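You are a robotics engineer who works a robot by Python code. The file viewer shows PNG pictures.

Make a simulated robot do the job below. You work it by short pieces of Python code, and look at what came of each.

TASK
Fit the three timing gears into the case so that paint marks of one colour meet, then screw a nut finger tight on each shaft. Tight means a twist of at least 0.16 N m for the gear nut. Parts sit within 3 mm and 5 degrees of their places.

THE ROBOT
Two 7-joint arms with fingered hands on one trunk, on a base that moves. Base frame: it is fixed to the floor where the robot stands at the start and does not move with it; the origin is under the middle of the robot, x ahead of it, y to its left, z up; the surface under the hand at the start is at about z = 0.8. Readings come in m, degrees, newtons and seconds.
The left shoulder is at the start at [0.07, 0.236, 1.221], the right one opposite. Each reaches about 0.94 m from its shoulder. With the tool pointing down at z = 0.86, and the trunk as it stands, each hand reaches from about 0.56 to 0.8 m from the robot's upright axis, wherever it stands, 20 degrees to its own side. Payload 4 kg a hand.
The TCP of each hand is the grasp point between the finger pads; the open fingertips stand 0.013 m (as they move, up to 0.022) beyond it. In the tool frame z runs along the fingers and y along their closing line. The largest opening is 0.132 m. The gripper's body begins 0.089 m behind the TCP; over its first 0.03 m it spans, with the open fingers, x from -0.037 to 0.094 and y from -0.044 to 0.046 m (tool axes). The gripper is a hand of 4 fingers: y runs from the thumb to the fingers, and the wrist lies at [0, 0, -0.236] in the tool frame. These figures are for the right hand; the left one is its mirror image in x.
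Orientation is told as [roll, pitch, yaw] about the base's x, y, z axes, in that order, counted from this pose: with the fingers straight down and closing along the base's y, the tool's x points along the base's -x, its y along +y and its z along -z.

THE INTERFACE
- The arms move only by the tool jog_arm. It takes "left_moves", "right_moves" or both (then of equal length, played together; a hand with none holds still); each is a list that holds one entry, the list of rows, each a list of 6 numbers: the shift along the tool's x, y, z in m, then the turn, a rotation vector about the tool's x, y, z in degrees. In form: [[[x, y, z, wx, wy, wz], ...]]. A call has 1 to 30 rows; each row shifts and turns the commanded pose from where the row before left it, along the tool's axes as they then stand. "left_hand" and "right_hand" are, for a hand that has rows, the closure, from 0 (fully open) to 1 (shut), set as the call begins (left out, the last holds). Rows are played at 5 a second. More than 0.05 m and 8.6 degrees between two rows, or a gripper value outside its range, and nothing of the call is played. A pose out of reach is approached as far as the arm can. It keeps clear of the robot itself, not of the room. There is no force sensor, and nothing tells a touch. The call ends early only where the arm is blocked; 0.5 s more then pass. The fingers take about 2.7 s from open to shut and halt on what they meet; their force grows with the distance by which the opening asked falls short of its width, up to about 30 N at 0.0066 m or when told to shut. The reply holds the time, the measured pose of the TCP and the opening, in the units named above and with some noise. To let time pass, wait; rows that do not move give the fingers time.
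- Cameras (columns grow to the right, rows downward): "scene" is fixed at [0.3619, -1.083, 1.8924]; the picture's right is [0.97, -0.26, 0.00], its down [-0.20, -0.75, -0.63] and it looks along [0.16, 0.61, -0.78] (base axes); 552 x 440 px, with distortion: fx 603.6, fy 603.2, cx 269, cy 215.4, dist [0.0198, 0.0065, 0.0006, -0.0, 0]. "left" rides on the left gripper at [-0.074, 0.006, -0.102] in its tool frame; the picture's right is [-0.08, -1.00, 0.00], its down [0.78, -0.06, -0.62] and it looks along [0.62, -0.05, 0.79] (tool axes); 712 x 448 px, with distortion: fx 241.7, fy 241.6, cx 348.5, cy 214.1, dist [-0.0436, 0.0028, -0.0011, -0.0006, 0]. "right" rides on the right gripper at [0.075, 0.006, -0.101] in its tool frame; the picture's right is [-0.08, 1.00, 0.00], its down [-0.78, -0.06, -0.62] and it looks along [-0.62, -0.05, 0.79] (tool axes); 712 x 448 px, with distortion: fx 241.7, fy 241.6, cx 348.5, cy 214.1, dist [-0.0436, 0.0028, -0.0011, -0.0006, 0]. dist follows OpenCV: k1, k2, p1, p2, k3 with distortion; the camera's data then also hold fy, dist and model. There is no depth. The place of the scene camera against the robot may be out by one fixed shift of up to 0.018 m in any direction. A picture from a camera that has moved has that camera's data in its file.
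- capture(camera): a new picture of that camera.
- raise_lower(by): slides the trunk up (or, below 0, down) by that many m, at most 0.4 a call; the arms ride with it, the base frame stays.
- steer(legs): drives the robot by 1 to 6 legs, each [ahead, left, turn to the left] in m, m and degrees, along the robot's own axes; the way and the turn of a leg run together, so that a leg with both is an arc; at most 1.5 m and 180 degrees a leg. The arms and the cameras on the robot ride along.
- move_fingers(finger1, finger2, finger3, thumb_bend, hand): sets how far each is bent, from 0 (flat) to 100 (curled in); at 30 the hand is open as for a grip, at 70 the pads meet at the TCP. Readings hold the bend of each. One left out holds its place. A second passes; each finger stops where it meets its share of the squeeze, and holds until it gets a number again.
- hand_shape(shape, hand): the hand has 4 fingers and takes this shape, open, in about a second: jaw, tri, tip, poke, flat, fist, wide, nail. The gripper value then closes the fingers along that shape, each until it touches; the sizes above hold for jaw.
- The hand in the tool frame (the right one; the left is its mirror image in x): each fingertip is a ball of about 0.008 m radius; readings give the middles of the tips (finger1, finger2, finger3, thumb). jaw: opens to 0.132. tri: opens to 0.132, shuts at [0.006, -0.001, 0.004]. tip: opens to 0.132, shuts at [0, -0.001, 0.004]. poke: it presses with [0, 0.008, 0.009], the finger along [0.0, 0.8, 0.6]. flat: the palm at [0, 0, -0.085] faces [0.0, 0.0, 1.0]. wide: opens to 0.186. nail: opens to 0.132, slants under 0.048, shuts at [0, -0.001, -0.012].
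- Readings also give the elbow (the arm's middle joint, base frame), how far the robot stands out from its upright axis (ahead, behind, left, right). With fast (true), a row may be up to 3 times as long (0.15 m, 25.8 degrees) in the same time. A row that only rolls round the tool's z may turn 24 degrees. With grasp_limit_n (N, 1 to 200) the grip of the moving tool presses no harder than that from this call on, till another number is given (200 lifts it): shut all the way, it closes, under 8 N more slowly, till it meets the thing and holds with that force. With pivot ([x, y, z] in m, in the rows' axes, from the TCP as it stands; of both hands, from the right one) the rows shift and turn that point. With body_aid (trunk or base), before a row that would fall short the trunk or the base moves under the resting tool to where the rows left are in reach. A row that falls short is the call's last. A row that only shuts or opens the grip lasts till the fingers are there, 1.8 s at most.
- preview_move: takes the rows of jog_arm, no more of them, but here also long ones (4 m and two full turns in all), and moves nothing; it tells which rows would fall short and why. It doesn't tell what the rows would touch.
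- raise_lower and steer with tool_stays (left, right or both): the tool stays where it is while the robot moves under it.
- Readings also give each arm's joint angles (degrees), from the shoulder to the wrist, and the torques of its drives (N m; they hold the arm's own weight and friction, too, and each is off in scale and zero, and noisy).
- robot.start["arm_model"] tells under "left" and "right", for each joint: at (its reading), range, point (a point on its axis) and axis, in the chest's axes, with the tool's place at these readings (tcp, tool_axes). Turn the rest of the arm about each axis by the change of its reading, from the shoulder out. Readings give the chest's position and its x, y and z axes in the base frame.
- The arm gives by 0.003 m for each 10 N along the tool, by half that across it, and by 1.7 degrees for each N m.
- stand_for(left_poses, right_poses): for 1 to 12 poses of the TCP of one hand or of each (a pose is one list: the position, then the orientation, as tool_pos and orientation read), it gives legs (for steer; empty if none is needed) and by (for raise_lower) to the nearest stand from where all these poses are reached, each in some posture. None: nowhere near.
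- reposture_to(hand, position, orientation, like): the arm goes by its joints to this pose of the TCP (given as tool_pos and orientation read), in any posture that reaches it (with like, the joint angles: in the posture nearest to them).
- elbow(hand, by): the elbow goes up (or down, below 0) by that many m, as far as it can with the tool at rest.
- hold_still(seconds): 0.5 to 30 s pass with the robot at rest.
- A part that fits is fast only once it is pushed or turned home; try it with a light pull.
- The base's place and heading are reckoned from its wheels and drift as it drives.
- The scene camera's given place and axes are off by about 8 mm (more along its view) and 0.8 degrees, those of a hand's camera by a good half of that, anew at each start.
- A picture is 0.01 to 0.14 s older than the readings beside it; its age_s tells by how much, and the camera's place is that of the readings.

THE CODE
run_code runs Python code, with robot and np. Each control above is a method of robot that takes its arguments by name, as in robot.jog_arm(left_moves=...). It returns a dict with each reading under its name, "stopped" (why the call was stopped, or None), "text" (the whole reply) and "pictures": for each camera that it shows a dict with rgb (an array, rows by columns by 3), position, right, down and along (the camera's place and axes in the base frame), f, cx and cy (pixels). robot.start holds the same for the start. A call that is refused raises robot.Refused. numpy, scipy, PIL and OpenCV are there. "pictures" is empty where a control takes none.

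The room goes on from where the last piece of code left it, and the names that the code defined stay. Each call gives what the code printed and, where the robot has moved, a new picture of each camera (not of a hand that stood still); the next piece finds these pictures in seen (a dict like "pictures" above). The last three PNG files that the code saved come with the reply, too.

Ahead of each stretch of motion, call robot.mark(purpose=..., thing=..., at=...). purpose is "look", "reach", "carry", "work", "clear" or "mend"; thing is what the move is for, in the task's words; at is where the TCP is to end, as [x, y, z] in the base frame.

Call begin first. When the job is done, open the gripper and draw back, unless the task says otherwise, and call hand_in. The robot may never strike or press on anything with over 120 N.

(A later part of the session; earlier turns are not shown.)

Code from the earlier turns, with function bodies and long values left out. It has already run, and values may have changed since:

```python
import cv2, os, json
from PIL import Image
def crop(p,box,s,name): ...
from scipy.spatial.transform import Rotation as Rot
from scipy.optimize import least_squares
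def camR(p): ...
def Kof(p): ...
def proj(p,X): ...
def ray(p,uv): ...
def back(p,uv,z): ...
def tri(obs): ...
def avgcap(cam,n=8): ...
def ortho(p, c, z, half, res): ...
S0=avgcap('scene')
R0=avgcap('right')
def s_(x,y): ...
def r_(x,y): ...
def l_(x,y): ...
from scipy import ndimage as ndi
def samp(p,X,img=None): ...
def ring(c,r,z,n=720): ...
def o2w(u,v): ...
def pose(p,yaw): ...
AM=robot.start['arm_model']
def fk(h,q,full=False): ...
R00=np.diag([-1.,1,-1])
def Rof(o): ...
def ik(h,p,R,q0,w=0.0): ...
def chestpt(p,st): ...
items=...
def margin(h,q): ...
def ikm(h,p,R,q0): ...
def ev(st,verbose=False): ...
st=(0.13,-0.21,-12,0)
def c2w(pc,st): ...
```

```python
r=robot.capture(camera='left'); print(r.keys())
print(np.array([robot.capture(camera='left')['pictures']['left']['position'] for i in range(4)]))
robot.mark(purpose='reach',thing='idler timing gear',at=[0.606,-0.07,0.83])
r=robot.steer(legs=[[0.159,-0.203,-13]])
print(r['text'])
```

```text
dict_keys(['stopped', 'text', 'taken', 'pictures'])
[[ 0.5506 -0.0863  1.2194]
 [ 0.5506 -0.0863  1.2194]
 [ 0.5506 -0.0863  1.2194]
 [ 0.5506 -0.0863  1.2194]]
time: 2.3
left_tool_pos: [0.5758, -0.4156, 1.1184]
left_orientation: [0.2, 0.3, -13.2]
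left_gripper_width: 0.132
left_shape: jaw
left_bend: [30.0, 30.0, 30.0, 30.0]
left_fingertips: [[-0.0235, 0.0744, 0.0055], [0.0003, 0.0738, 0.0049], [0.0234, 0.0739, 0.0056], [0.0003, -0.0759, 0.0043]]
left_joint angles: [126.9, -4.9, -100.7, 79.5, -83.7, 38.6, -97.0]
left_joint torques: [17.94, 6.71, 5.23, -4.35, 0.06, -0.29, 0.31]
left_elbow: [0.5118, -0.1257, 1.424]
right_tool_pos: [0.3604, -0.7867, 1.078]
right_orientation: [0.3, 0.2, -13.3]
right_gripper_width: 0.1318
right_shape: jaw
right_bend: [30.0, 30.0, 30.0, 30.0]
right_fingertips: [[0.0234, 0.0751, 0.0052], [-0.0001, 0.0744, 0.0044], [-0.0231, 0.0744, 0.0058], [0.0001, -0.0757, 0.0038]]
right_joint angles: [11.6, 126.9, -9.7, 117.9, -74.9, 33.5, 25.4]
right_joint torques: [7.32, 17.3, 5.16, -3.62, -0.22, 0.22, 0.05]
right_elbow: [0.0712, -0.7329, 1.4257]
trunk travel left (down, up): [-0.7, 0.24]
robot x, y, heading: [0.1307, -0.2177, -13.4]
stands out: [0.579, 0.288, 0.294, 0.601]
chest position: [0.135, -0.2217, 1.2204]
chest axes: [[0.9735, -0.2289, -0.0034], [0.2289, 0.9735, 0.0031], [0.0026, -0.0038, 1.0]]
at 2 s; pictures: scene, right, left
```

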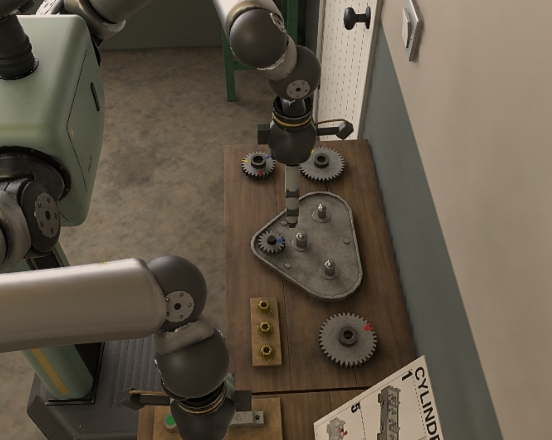

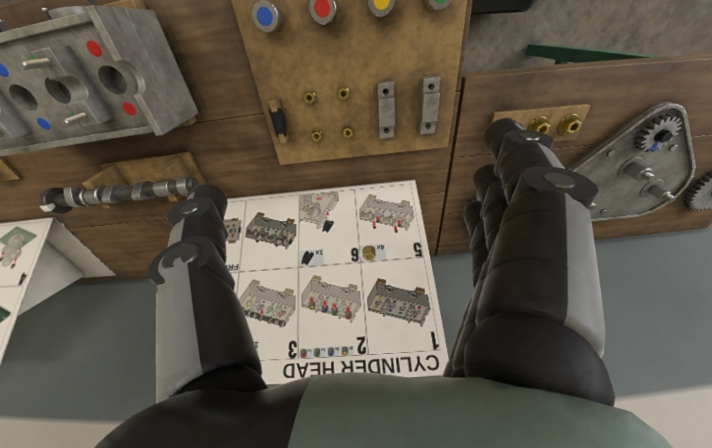

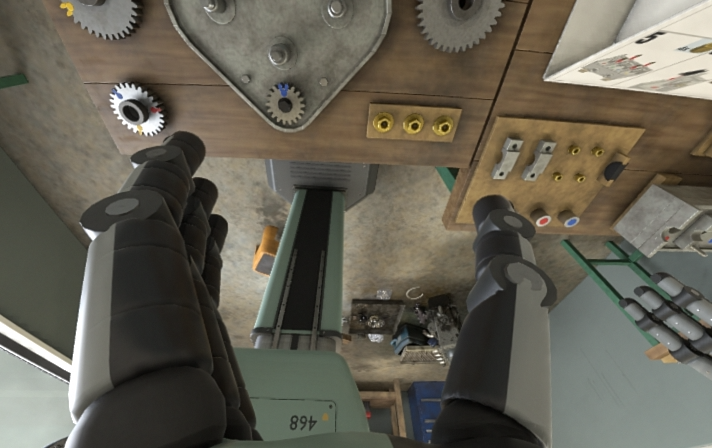

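```python
LOG=[]; VIEW={}
last=r
def meas(h,r=None):
    r=r or last; return np.array(r[h+'_tool_pos']),Rof(r[h+'_orientation'])
def eul(R): return Rot.from_matrix(R@R00.T).as_euler('xyz',degrees=True)
def grab(name,cam,n=4):
    p=avgcap(cam,n); p['cam']=cam; p['rd']={k:v for k,v in last.items() if k not in('pictures','text')}; VIEW[name]=p; return p
def rows_from(poses):
    out=[]
    for (p0,Ra),(p1,Rb) in zip(poses[:-1],poses[1:]):
        out.append([float(x) for x in np.r_[Ra.T@(p1-p0),np.degrees(Rot.from_matrix(Ra.T@Rb).as_rotvec())]])
    return out
def ease(n,a=0.3):
    t=(np.arange(n)+.5)/n; v=np.minimum(1,np.minimum(t,1-t)/a+0.12); s=np.r_[0,np.cumsum(v)]; return s/s[-1]
def path(p0,Ra,p1,yaw1,via=None,vmax=0.035,wmax=8.0,nmin=1,dyaw=None,tilt=(0,0)):
    # quadratic/cubic Bezier in position, yaw linear; dyaw forces the signed turn
    e0=eul(Ra); dy=((yaw1-e0[2]+180)%360-180) if dyaw is None else dyaw
    C=[np.array(p0,float)]+[np.array(v,float) for v in (via or [])]+[np.array(p1,float)]
    from math import comb
    u=np.linspace(0,1,200); k=len(C)-1
    B=sum(comb(k,i)*((1-u)**(k-i)*u**i)[:,None]*C[i] for i in range(k+1))
    d=np.r_[0,np.cumsum(np.linalg.norm(np.diff(B,axis=0),axis=1))]+u*1e-9
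    for n in range(nmin,200):
        s=ease(n) if n>2 else np.linspace(0,1,n+1)
        if np.diff(s).max()*d[-1]<=vmax and np.diff(s).max()*abs(dy)<=wmax: break
    return [(np.array([np.interp(x*d[-1],d,B[:,j]) for j in range(3)]),Rof([e0[0]+(tilt[0]-e0[0])*x,e0[1]+(tilt[1]-e0[1])*x,e0[2]+dy*x])) for x in s]
def show(h):
    r=last; print(f"t={r['time']} stop={r['stopped']} pos={r[h+'_tool_pos']} ori={r[h+'_orientation']} w={r[h+'_gripper_width']} bend={r[h+'_bend']}\n   q={r[h+'_joint angles']} tau={r[h+'_joint torques']}\n   tips={r[h+'_fingertips']} chest={r['chest position']}")
def play(h,rows,hand=None,quiet=False,**kw):
    global last
    a={h+'_moves':[rows]}
    if hand is not None: a[h+'_hand']=hand
    last=robot.jog_arm(**a,**kw); LOG.append({k:v for k,v in last.items() if k!='pictures'})
    if not quiet: show(h)
    return last
def prev(h,rows): print(robot.preview_move(**{h+'_moves':[rows]})['text'])
grab('L1','left'); grab('R1','right'); grab('S1','scene')
p0,Ra=meas('left')
rows=rows_from(path(p0,Ra,(0.635,-0.27,0.985),10)); print(len(rows)); prev('left',rows)
robot.mark(purpose='reach',thing='idler timing gear',at=[0.606,-0.07,0.83])
play('left',rows,hand=0.3); print(last['text']); print(last['pictures'].keys())
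p=grab('L2','left'); crop(p,(150,0,560,220),3.5,'a.png')
```

```text
8
every row is in reach
left fingertips at the last pose, as now bent (base frame): [[0.644, -0.192, 0.981], [0.621, -0.196, 0.981], [0.598, -0.2, 0.981], [0.647, -0.344, 0.982]]
t=5.1 stop=None pos=[0.6334, -0.2687, 0.9856] ori=[-0.3, -0.3, 9.8] w=0.0905 bend=[42.0, 42.0, 42.0, 43.0]
   q=[120.7, 17.9, -116.2, 104.8, -66.9, 23.6, -71.8] tau=[19.27, 1.39, 6.25, -2.99, 0.04, -0.19, 0.3]
   tips=[[-0.0227, 0.0531, 0.0056], [0.0003, 0.0541, 0.0062], [0.0238, 0.0538, 0.0061], [-0.0004, -0.0564, 0.0029]] chest=[0.1353, -0.2191, 1.2203]
time: 5.1
left_tool_pos: [0.6334, -0.2687, 0.9856]
left_orientation: [-0.3, -0.3, 9.8]
left_gripper_width: 0.0905
left_shape: jaw
left_bend: [42.0, 42.0, 42.0, 43.0]
left_fingertips: [[-0.0227, 0.0531, 0.0056], [0.0003, 0.0541, 0.0062], [0.0238, 0.0538, 0.0061], [-0.0004, -0.0564, 0.0029]]
left_joint angles: [120.7, 17.9, -116.2, 104.8, -66.9, 23.6, -71.8]
left_joint torques: [19.27, 1.39, 6.25, -2.99, 0.04, -0.19, 0.3]
left_elbow: [0.5657, 0.0053, 1.3805]
right_tool_pos: [0.3621, -0.7858, 1.0802]
right_orientation: [0.2, 0.1, -13.3]
right_gripper_width: 0.1318
right_shape: jaw
right_bend: [30.0, 30.0, 30.0, 30.0]
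right_fingertips: [[0.0234, 0.0751, 0.0052], [-0.0001, 0.0744, 0.0044], [-0.0231, 0.0744, 0.0058], [0.0001, -0.0757, 0.0038]]
right_joint angles: [11.6, 127.0, -9.8, 117.7, -74.9, 33.5, 25.2]
right_joint torques: [6.7, 16.42, 5.0, -4.05, -0.08, 0.07, 0.03]
right_elbow: [0.0712, -0.7329, 1.4257]
left joints allow a turn about the tool's z of: [110.0, -240.0]
trunk travel left (down, up): [-0.7, 0.24]
robot x, y, heading: [0.1307, -0.2176, -13.4]
stands out: [0.593, 0.288, 0.384, 0.598]
chest position: [0.1353, -0.2191, 1.2203]
chest axes: [[0.9735, -0.2287, -0.0027], [0.2287, 0.9735, 0.0014], [0.0023, -0.002, 1.0]]
dict_keys([])
at 5 s; pictures: scene, left, a.png
```

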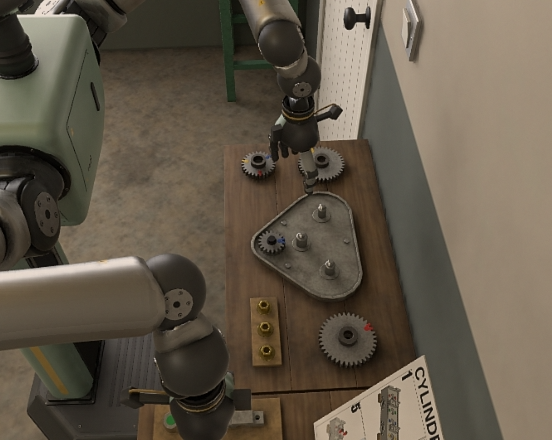

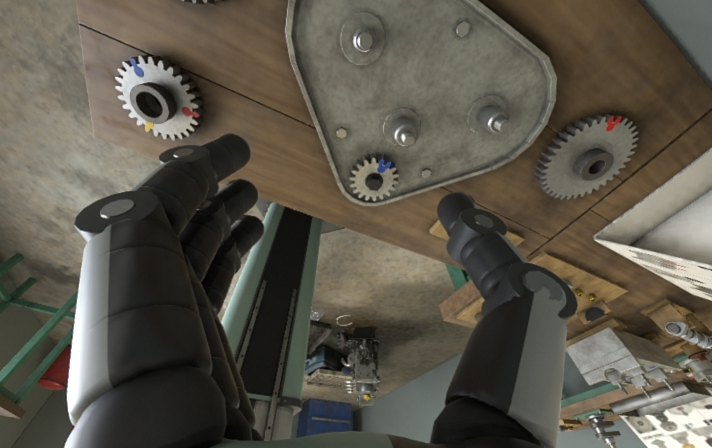

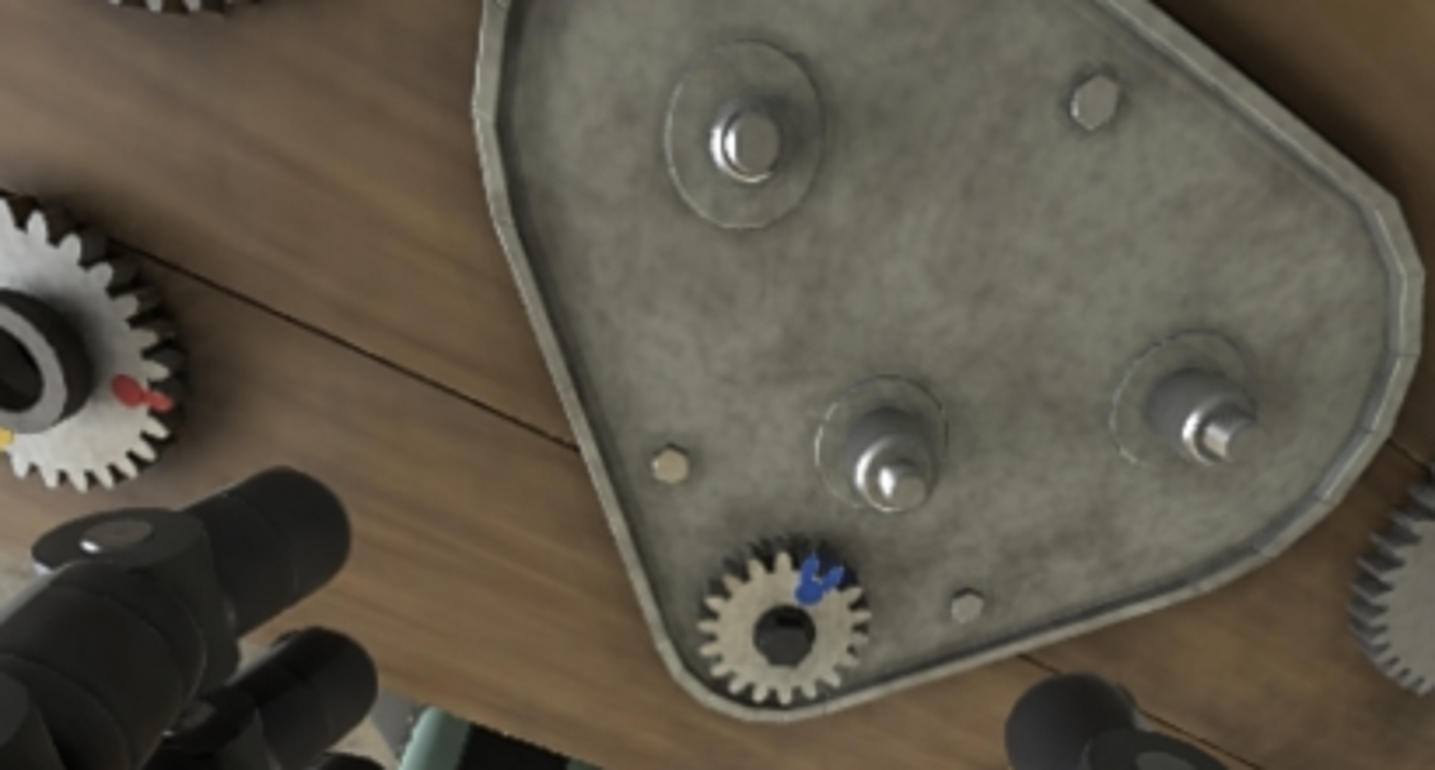

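```python
crop(VIEW['L1'],(40,0,520,160),3,'a.png')
crop(VIEW['L2'],(100,40,220,160),8,'b.png')
crop(VIEW['L2'],(320,0,520,210),6,'c.png')
def camtool(p):
    h=p['cam']; t,R=meas(h,p['rd']); return (R.T@(p['position']-t)).round(4),(camR(p)@R).round(4)
for k in ['L1','L2']: print(*camtool(VIEW[k]))
```

```text
[-0.0738  0.0036 -0.1018] [[-7.700e-02 -9.970e-01  6.000e-04]
 [ 7.859e-01 -6.110e-02 -6.153e-01]
 [ 6.135e-01 -4.690e-02  7.883e-01]]
[-0.0746  0.0051 -0.1005] [[-0.0785 -0.9969 -0.001 ]
 [ 0.7848 -0.0612 -0.6168]
 [ 0.6148 -0.0492  0.7871]]
at 5 s; pictures: a.png, b.png, c.png
```

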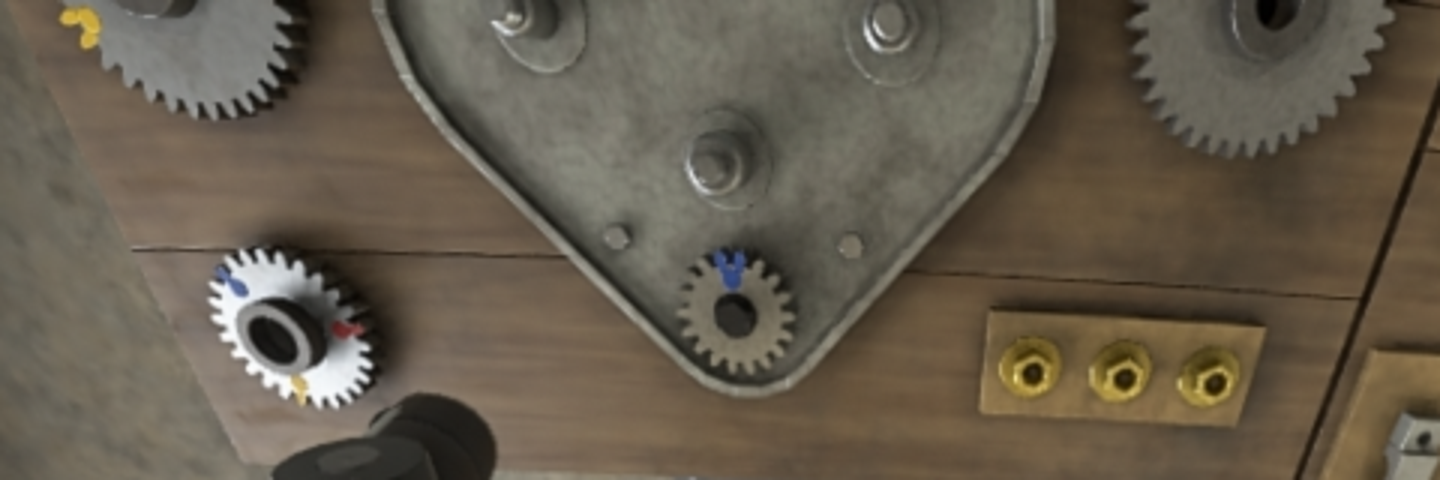

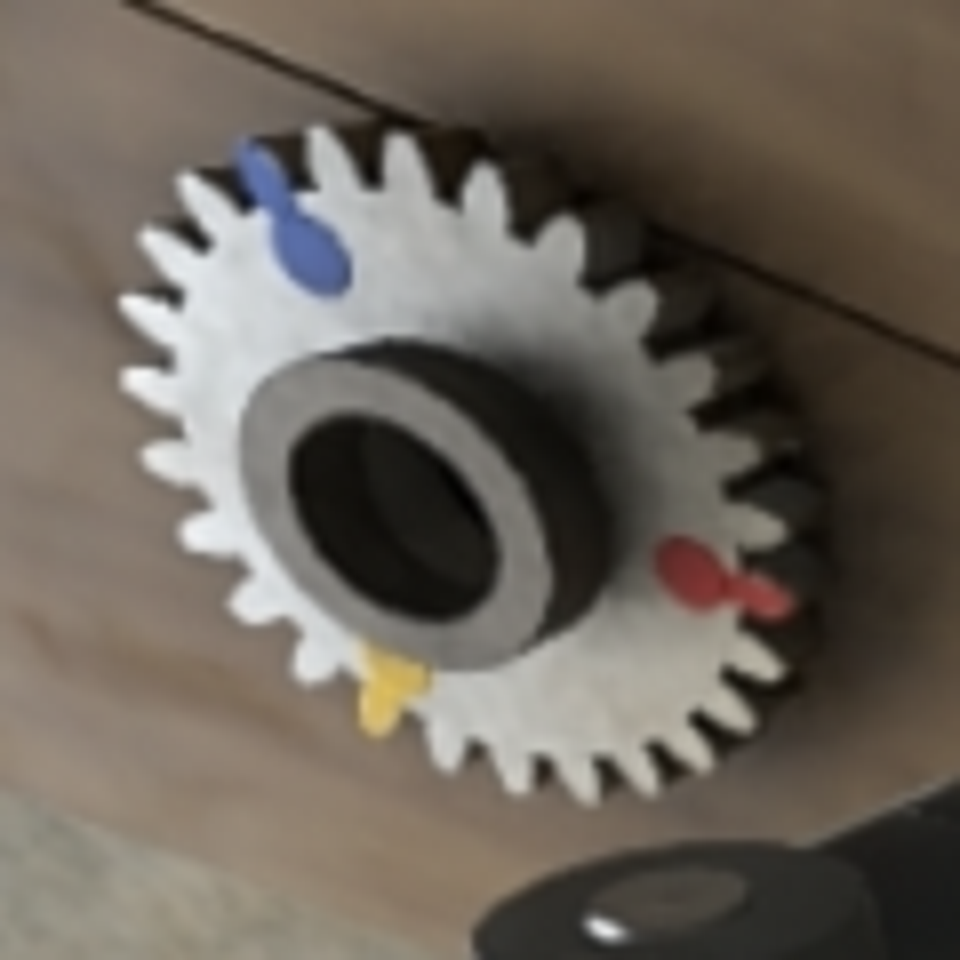

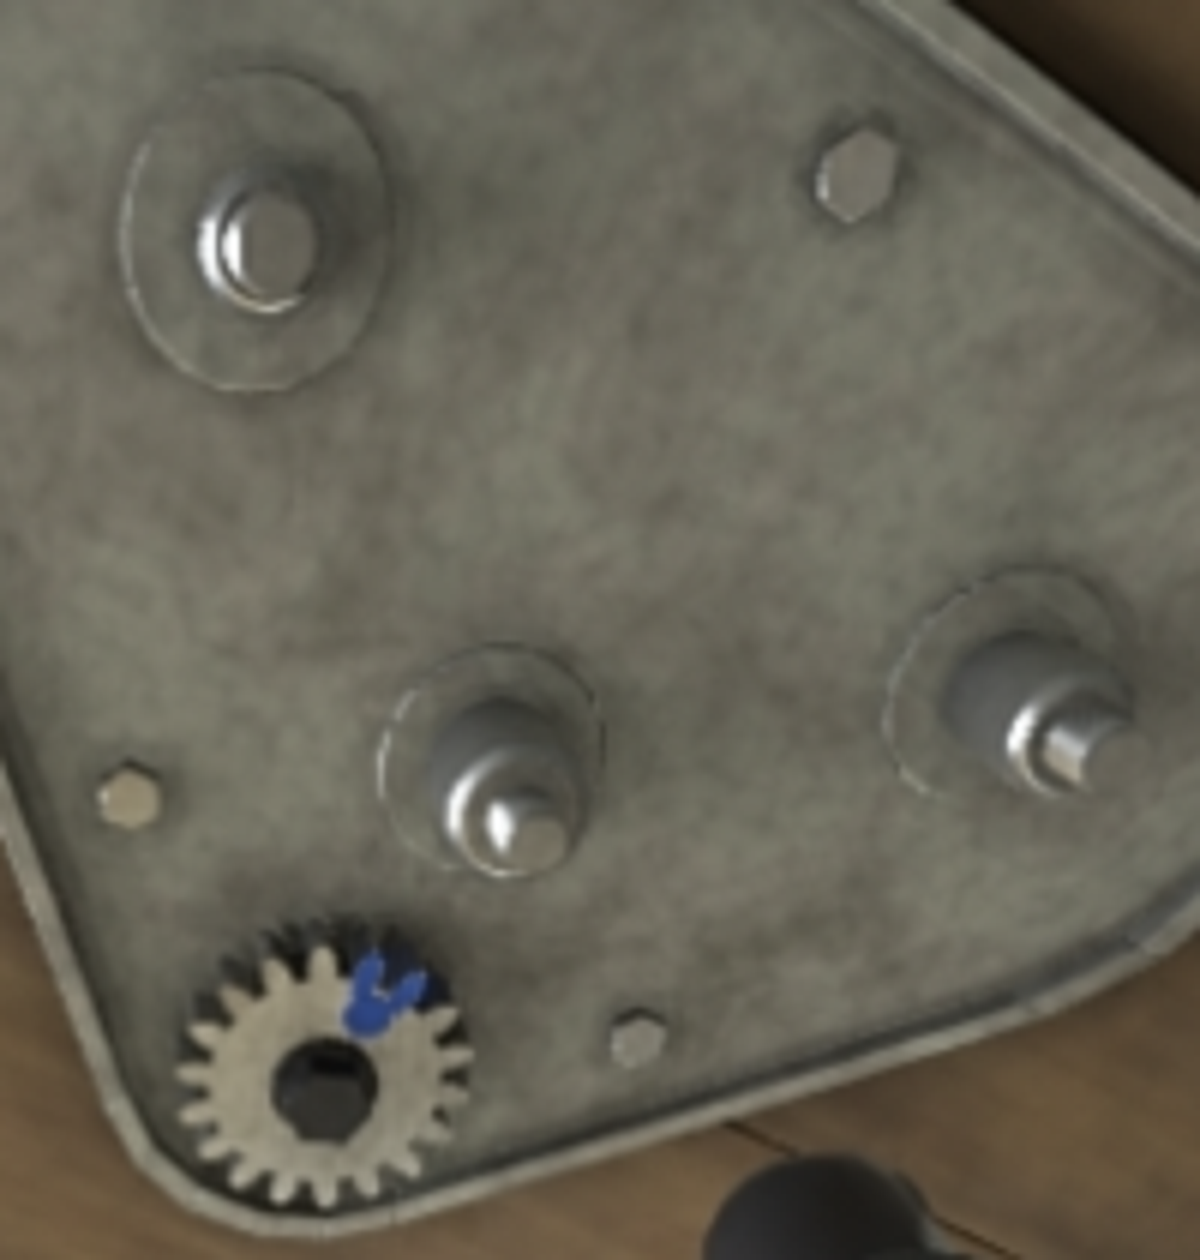

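```python
def cv_(box,s): return lambda x,y:(box[0]+(x+.5)/s-.5,box[1]+(y+.5)/s-.5)
a_=cv_((40,0),3); b_=cv_((100,40),8); c_=cv_((320,0),6)
L1,L2=VIEW['L1'],VIEW['L2']
for k,u1,u2 in [('idl hub',a_(271,340),b_(394,516)),('blue dot',a_(238,288),b_(311,257)),('red dot',a_(340,330),b_(692,572)),('boltL',a_(616,238),c_(129,798)),('boltR',a_(850,246),c_(637,1041)),('pin hex',a_(735,320),c_(324,1103)),('pin dot',a_(732,279),c_(367,1017)),('sI tip',a_(710,170),c_(538,843)),('sR tip',a_(888,19),c_(1118,763)),('sL tip',a_(505,20),c_(278,243))]:
    print(k,*tri([(L1,u1),(L2,u2)]))
```

```text
idl hub [ 0.60212167 -0.07244867  0.83524103] [array([ 0.4, -0.5]), array([-1. ,  0.5])]
blue dot [ 0.62737167 -0.06016791  0.82238022] [array([ 0.2, -0.3]), array([-0.6,  0.3])]
red dot [ 0.59801569 -0.10135587  0.82138269] [array([ 0.3, -0.4]), array([-0.6,  0.4])]
boltL [ 0.61357218 -0.26682925  0.81956632] [array([ 0.1, -0.5]), array([-0.4,  0.5])]
boltR [ 0.59089594 -0.38049418  0.82002909] [array([ 0. , -0.2]), array([-0.2,  0.2])]
pin hex [ 0.56924235 -0.3178884   0.83548755] [array([ 0. , -0.2]), array([-0.1,  0.2])]
pin dot [ 0.58738503 -0.32116987  0.83128941] [array([ 0.1, -0.3]), array([-0.2,  0.2])]
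sI tip [ 0.63499809 -0.33171222  0.85458292] [array([ 0.1, -0.6]), array([-0.5,  0.6])]
sR tip [ 0.67253749 -0.41651831  0.85723233] [array([ 0. , -0.3]), array([-0.2,  0.2])]
sL tip [ 0.70085879 -0.26653792  0.85069201] [array([-0.4, -2.7]), array([-1.7,  3.3])]
at 5 s; pictures: none, as the robot has not moved
```

```python
CMD={'left':(np.array([0.635,-0.27,0.985]),Rof([0,0,10]))}
def go(h,p1,yaw,hand=None,via=None,check=True,quiet=False,kw={},**k):
    P_=path(*CMD[h],p1,yaw,via=via,**k); rows=rows_from(P_)
    if check:
        t=robot.preview_move(**{h+'_moves':[rows]})['text']
        if not t.startswith('every row is in reach'): print(t); raise RuntimeError('reach')
    play(h,rows,hand=hand,quiet=quiet,**kw); CMD[h]=P_[-1]; print('rows',len(rows))
# the commanded pose at the start of the last move was the measured one within noise
CMD['left']=((np.array([0.635,-0.27,0.985])+meas('left')[0])/2,Rof([-0.15,-0.15,9.9]))
go('left',(0.602,-0.073,0.895),26,hand=0.45,via=[(0.61,-0.09,0.96)])
p=grab('L3','left'); crop(p,(200,0,520,240),4,'a.png'); print(camtool(p))
```

```text
t=7.2 stop=None pos=[0.602, -0.0729, 0.8953] ori=[0.0, -0.1, 25.9] w=0.0716 bend=[48.0, 48.0, 48.0, 48.0]
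   q=[118.7, 48.0, -129.0, 126.3, -65.6, 5.3, -67.8] tau=[15.36, -4.05, 6.12, -0.52, 0.04, -0.21, 0.26]
   tips=[[-0.0225, 0.0444, 0.0066], [0.0001, 0.0439, 0.0057], [0.0235, 0.0442, 0.0065], [-0.0007, -0.0459, 0.0037]] chest=[0.1347, -0.2188, 1.2196]
rows 9
(array([-0.0732,  0.0051, -0.1009]), array([[-0.077 , -0.997 ,  0.    ],
       [ 0.7855, -0.0607, -0.6158],
       [ 0.614 , -0.0474,  0.7879]]))
at 7 s; pictures: scene, left, a.png
```

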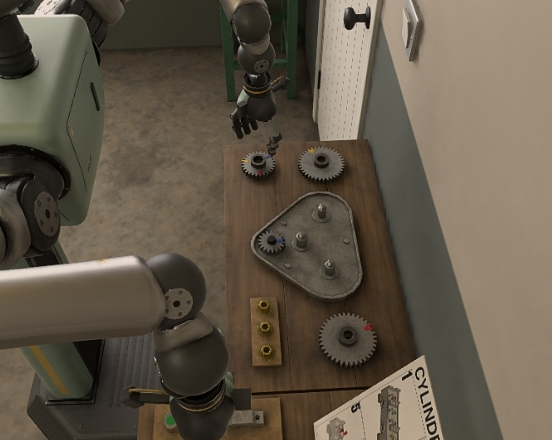

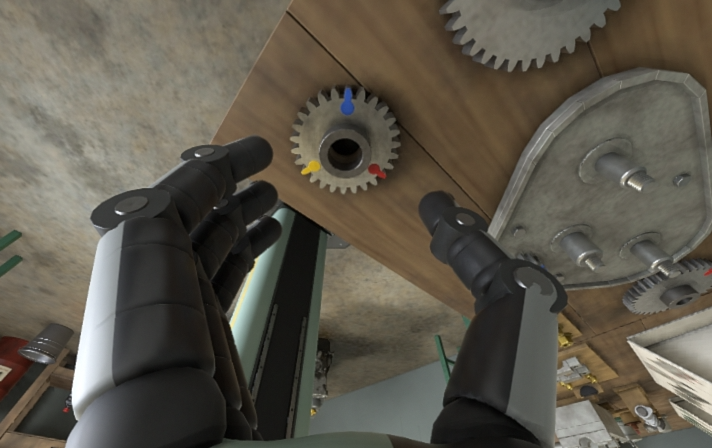

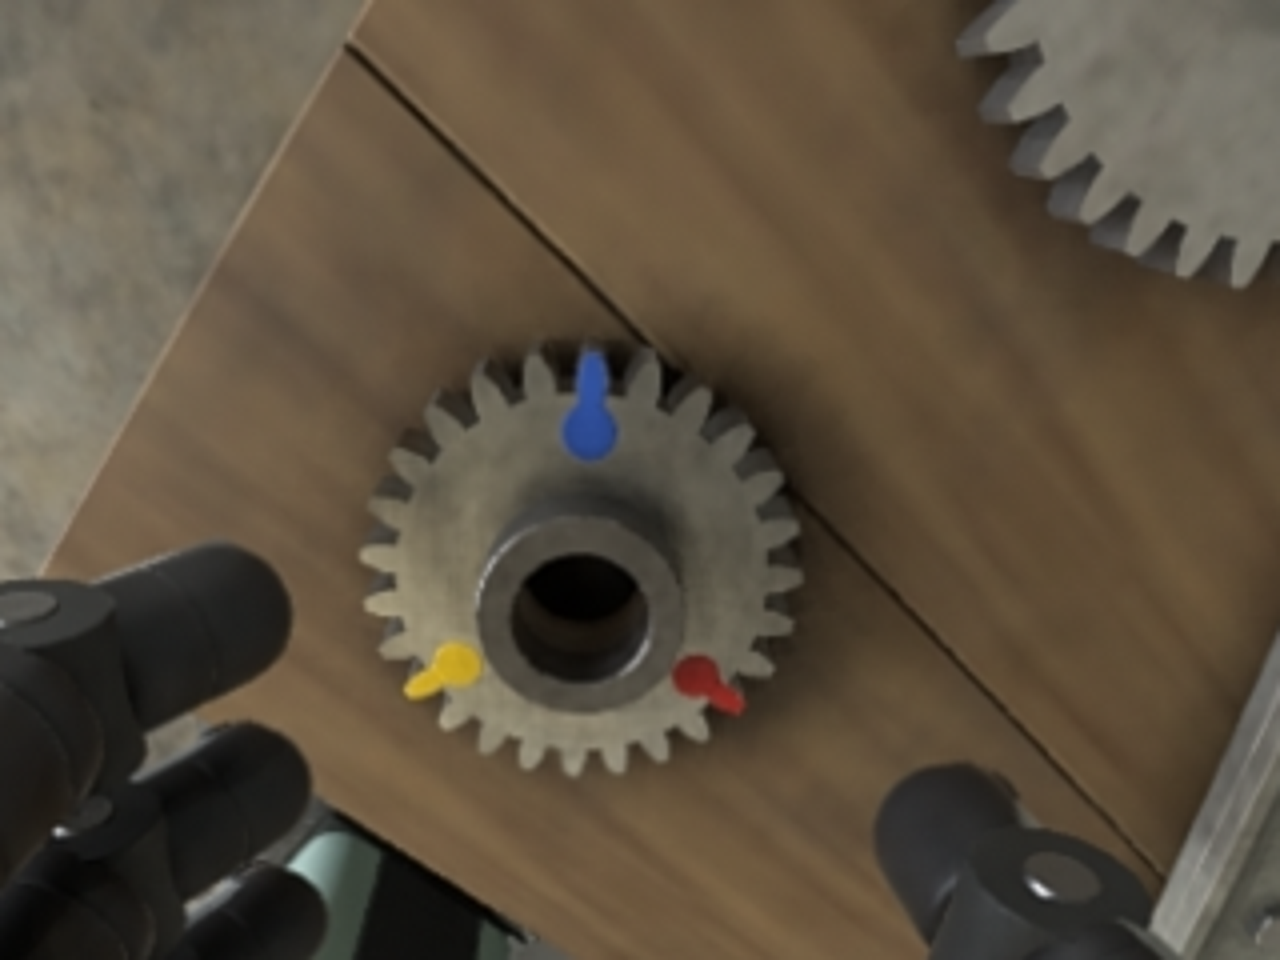

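```python
def tooth_curve(N,w=(0.0024,0.0019,0.0008),rt=0.003,rr=0.00375):
    # points+tangents of outline in gear frame, tooth 0 along +x
    rp=N*0.0015; pts=[];tan=[]
    rs=np.array([rp-0.0022,rp-0.0008,rp+0.0006,rp+0.0018])
    co=np.polyfit([rp-0.003,rp,rp+0.003],w,2); hw=np.polyval(co,rs); dw=np.polyval(np.polyder(co),rs)
    b=[(r,s*h) for s in(1,-1) for r,h in zip(rs,hw)]+[(rp+rt,0)]
    t=[(1,s*d) for s in(1,-1) for d in dw]+[(0,1)]
    a=np.pi/N; b.append(((rp-rr)*np.cos(a),(rp-rr)*np.sin(a))); t.append((-np.sin(a),np.cos(a)))
    b=np.array(b)@[1,1j]; t=np.array(t,float)@[1,1j]; t/=abs(t)
    rot=np.exp(2j*np.pi*np.arange(N)/N)[:,None]
    return (rot*b).ravel(),(rot*t).ravel()
def circ(r,n=40):
    e=np.exp(2j*np.pi*np.arange(n)/n); return r*e,1j*e
def place(bt,c,z,ang=0,tilt=(0,0),z0=None):
    b,t=bt; e=np.exp(1j*np.radians(ang)); b=b*e;t=t*e
    z0=z if z0 is None else z0
    X=np.c_[b.real,b.imag,np.full(len(b),z-z0)]; T=np.c_[t.real,t.imag,np.zeros(len(b))]
    if tilt[0] or tilt[1]:
        Rt=Rot.from_rotvec(np.radians([tilt[0],tilt[1],0])).as_matrix(); X=X@Rt.T;T=T@Rt.T
    return X+[c[0],c[1],z0],T
def overlay(p,curves,box,s,name):
    im=np.array(Image.fromarray(p['rgb']).crop(box).resize((int((box[2]-box[0])*s),int((box[3]-box[1])*s)),Image.BICUBIC))
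    for i,X in enumerate(curves):
        for u in proj(p,X):
            if np.all(np.abs(u)<2000): cv2.circle(im,(int(round((u[0]-box[0]+.5)*s-.5)),int(round((u[1]-box[1]+.5)*s-.5))),1 if s<6 else 2,[(0,255,0),(255,0,255),(0,255,255),(255,128,0)][i%4],-1)
    if name: Image.fromarray(im).save(name)
    return im
L3=VIEW['L3']; d_=cv_((200,0),4)
for k,u1,u2,u3 in [('idl hub',a_(271,340),b_(394,516),d_(580,617)),('blue dot',a_(238,288),b_(311,257),d_(590,432)),('red dot',a_(340,330),b_(692,572),d_(697,677))]:
    print(k,*tri([(L1,u1),(L2,u2),(L3,u3)]))
im=ortho(L3,(0.602,-0.073),0.821,0.05,0.0001); Image.fromarray(im).save('a.png')
crop(L3,(480,60,712,320),5,'b.png')
```

```text
idl hub [ 0.60155879 -0.07064354  0.83308536] [array([ 0.6, -0.3]), array([-1.3,  0.1]), array([0.1, 0.1])]
blue dot [ 0.62692556 -0.05792827  0.81971509] [array([ 0.5, -0.2]), array([-1. , -0.1]), array([0.1, 0.2])]
red dot [ 0.59745673 -0.10021212  0.81984324] [array([ 0.5, -0.2]), array([-0.9,  0.3]), array([ 0.3, -0.2])]
at 7 s; pictures: a.png, b.png
```

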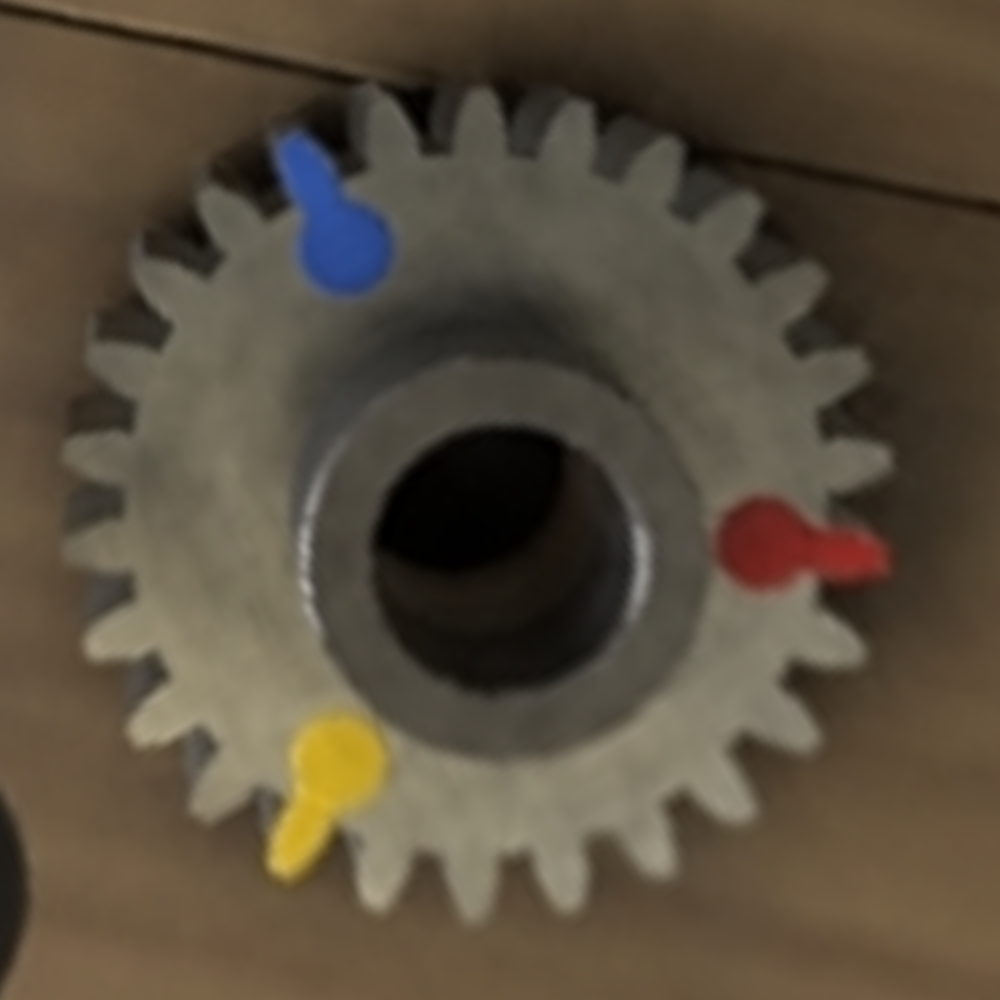

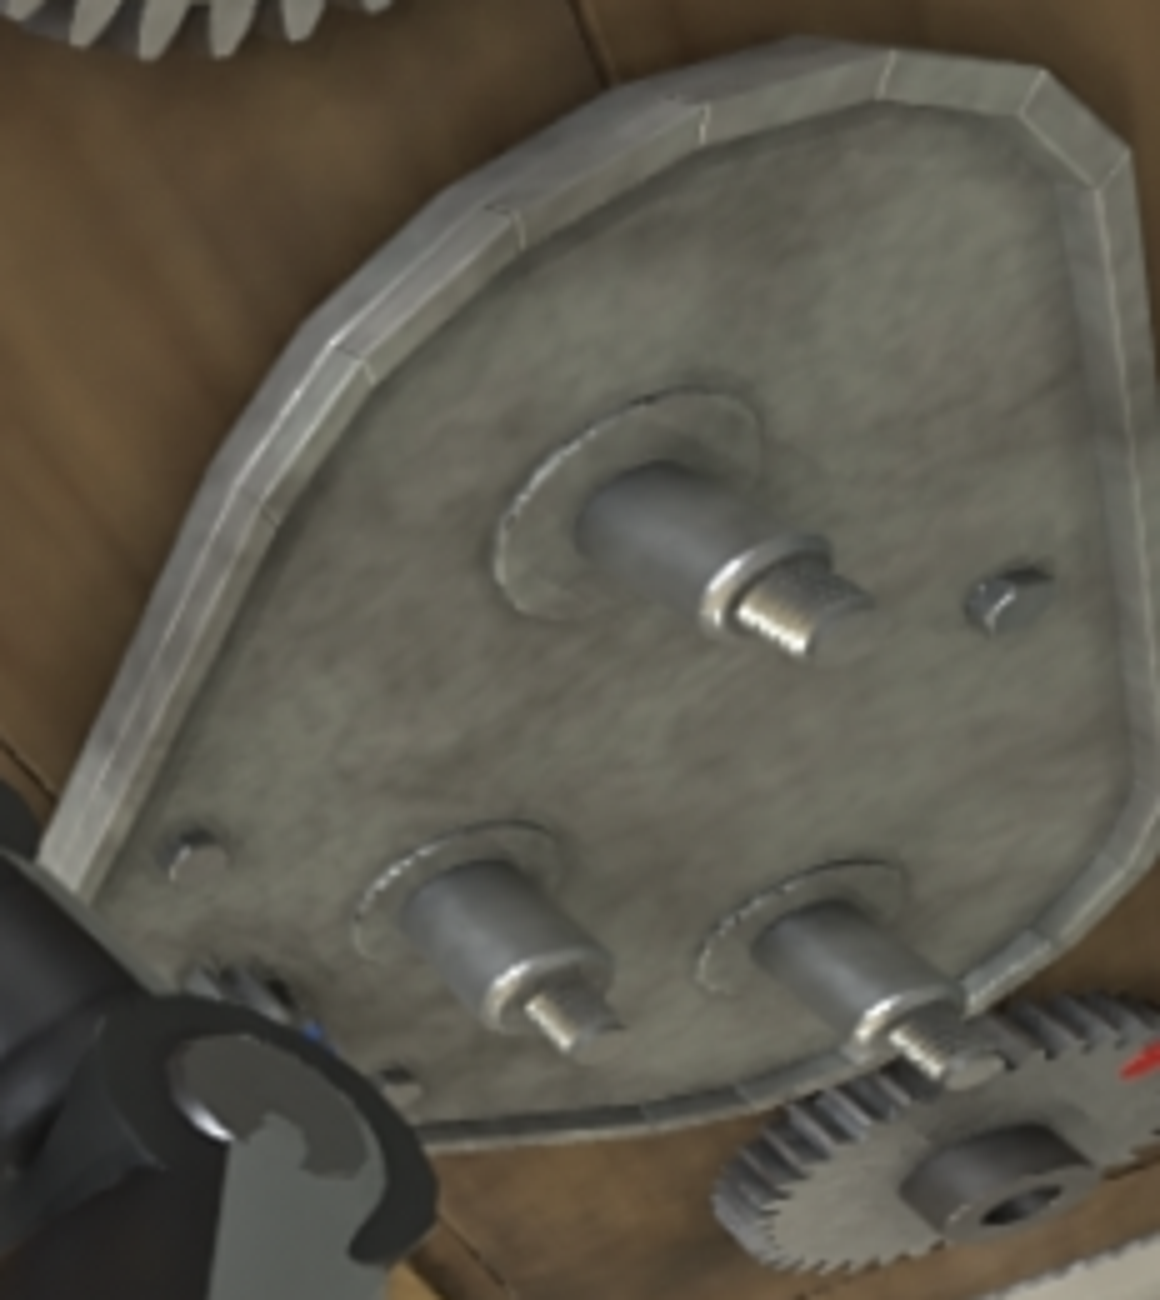

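```python
lib='''
def edges(p,X,T,d=2.0,sig=None):
    if '_f' not in p: p['_f']=[ndi.spline_filter(ndi.gaussian_filter(p['rgb'][...,c].astype(np.float64),0.5),3) for c in range(3)]
    u=proj(p,X); t=proj(p,X+T*1e-4)-u; t/=np.linalg.norm(t,axis=1,keepdims=True); n=np.c_[-t[:,1],t[:,0]]
    s=np.arange(-d-0.25,d+0.26,0.125); H,W=p['rgb'].shape[:2]
    Q=u[:,None,:]+s[None,:,None]*n[:,None,:]
    V=np.stack([ndi.map_coordinates(f,[Q[...,1],Q[...,0]],order=3,prefilter=False,mode='nearest') for f in p['_f']],-1)
    G=np.linalg.norm(V[:,4:]-V[:,:-4],axis=-1)/0.5/1.73; sg=s[2:-2]
    loc=np.zeros_like(G,bool); loc[:,1:-1]=(G[:,1:-1]>=G[:,2:])&(G[:,1:-1]>G[:,:-2])
    sc=G*loc*np.exp(-.5*(sg/(sig or d*0.7))**2); i=sc.argmax(1); k=np.arange(len(i)); ok=loc[k,i]; i=np.clip(i,1,len(sg)-2)
    a,b,c=G[k,i-1],G[k,i],G[k,i+1]; off=sg[i]+0.125*0.5*(a-c)/np.minimum(a-2*b+c,-1e-9)
    zc=((X-p['position'])@camR(p).T)
    ok&=(u[:,0]>3)&(u[:,0]<W-4)&(u[:,1]>3)&(u[:,1]<H-4)&(b>4)&(zc[:,2]>0.02)&(np.hypot(zc[:,0],zc[:,1])<2.2*zc[:,2])
    return u+np.where(ok,off,0)[:,None]*n,n,ok,b
MOUNT={'left':np.array([-0.074,0.006,-0.102]),'right':np.array([0.075,0.006,-0.101])}
def mountR(h):
    s=1 if h=='left' else -1
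    R=np.array([[-0.0775,-0.997,0],[0.7853,-0.061,-0.616],[0.6142,-0.0478,0.7877]]) if h=='left' else np.array([[-0.0775,0.997,0],[-0.7853,-0.061,-0.616],[-0.6142,-0.0478,0.7877]])
    U,_,Vt=np.linalg.svd(R); return U@Vt
def corr(name,th):
    p=VIEW[name]; q=dict(p); h=p['cam']; R=camR(p); pos=np.array(p['position'],float)
    if h=='scene':
        m=th['m_scene']; pos=pos+m[:3]; R=R@Rot.from_rotvec(np.radians(m[3:])).as_matrix().T
    else:
        Rt=R.T@mountR(h); m=th['m_'+h]
        pos=pos+Rt@m[:3]; R=R@Rot.from_rotvec(Rt@np.radians(m[3:])).as_matrix().T
        if 'v_'+name in th:
            v=th['v_'+name]; pos=pos+v[:3]; R=R@Rot.from_rotvec(np.radians(v[3:])).as_matrix().T
    q['position']=pos; q['right'],q['down'],q['along']=R; return q
def adjust(th,free,obs,priors={},ds=(3,2,1.5,1.2),sigpx=0.35,ptobs=[],verbose=True):
    # obs: (view, curve function of th, optional mask function)
    th={k:np.array(v,float) for k,v in th.items()}
    def unpack(x):
        t=dict(th); i=0
        for k in free: n=th[k].size; t[k]=x[i:i+n].reshape(th[k].shape); i+=n
        return t
    x=np.concatenate([th[k].ravel() for k in free]); vs=sorted({o[0] for o in obs}|{o[0] for o in ptobs})
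    for v in vs:
        if '_f' not in VIEW[v]: edges(VIEW[v],np.array([[0.6,-0.3,0.8]]),np.array([[1.,0,0]]))
    for d in ds:
        t=unpack(x); M=[]
        for o in obs:
            q=corr(o[0],t); X,T=o[1](t); e,n,ok,g=edges(q,X,T,d)
            if len(o)>2: ok&=o[2](X,proj(q,X),t)
            M.append((e[ok],n[ok],ok,np.minimum(1,g[ok]/12)))
        def parts(x):
            t=unpack(x); Cs={v:corr(v,t) for v in vs}; cache={}; out=[]
            for o,(e,n,ok,w) in zip(obs,M):
                if o[1] not in cache: cache[o[1]]=o[1](t)[0]
                out.append(((proj(Cs[o[0]],cache[o[1]][ok])-e)*n).sum(1) if ok.any() else np.zeros(0))
            pr=[((t[k]-m)/s).ravel() for k,(m,s) in priors.items() if k in free]
            pr+=[(proj(Cs[v],f(t))[0]-uv)/s for v,f,uv,s in ptobs]
            return out,pr
        def f(x):
            out,pr=parts(x); r=np.concatenate([a*m[3] for a,m in zip(out,M)]+[np.zeros(0)])/sigpx
            r=np.sign(r)*np.sqrt(np.log1p(r*r))*0.6
            return np.concatenate([r]+pr)
        s=least_squares(f,x,x_scale='jac',max_nfev=12,diff_step=None); x=s.x
    t=unpack(x); sd=np.sqrt(np.diag(np.linalg.pinv(s.jac.T@s.jac))); out,pr=parts(x)
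    if verbose:
        print(' '.join(f"{o[0]}:{o[1].__name__}:{len(a)}/{np.median(np.abs(a)) if len(a) else 0:.2f}" for o,a in zip(obs,out))); i=0
        for k in free:
            n=th[k].size; print(k,np.round(t[k],4),'+-',np.round(sd[i:i+n],4)); i+=n
    return t
'''
exec(lib); np.set_printoptions(suppress=True,linewidth=170)
def TC(N,t): s=t['tooth']; return tooth_curve(N,s[:3],s[3],s[4])
def idlT(t): g=t['idl']; return place(TC(26,t),g[:2],t['zg'][0],g[2])
def idlB(t): g=t['idl']; return place(circ(t['rI'][0]),g[:2],t['zg'][0]+t['hub'][0])
def idlH(t): g=t['idl']; return place(circ(t['rI'][1]),g[:2],t['zg'][0]+t['hub'][0])
def pinT(t): g=t['pin']; return place(TC(18,t),g[:2],t['zp'][0],g[2])
def yelT(t): g=t['yel']; return place(TC(36,t),g[:2],t['zg'][0],g[2])
def redT(t): g=t['red']; return place(TC(36,t),g[:2],t['zg'][0],g[2])
th={'m_left':np.zeros(6),'m_right':np.zeros(6),'m_scene':np.zeros(6),'tooth':[0.0026,0.0020,0.0008,0.003,0.00375],'idl':[0.6015,-0.0706,26.7],'zg':[0.820],'hub':[0.013],'rI':[0.0122,0.0187],'pin':[0.569,-0.318,-0.5],'zp':[0.831],'yel':[0.755,-0.108,98],'red':[0.657,-0.578,18]}
th={k:np.array(v,float) for k,v in th.items()}
for k in ['L1','L2','L3']: th['v_'+k]=np.zeros(6)
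print(back(L3,d_(1238,287),0.82),back(L1,a_(1253,157),0.82),back(L2,[(612,122)],0.82),back(L1,a_(90,30),0.82))
ims=[overlay(VIEW[v],[idlT(th)[0],pinT(th)[0],yelT(th)[0],redT(th)[0],idlB(th)[0]],(40,0,680,220),2.4,None) for v in ['L1','L2','L3']]
Image.fromarray(np.vstack(ims)).save('a.png')
```

```text
[[ 0.70073473 -0.13658204  0.82      ]] [[ 0.60050012 -0.57457994  0.82      ]] [[ 0.70631251 -0.56215491  0.82      ]] [[ 0.73702886 -0.06368872  0.82      ]]
at 7 s; pictures: a.png
```

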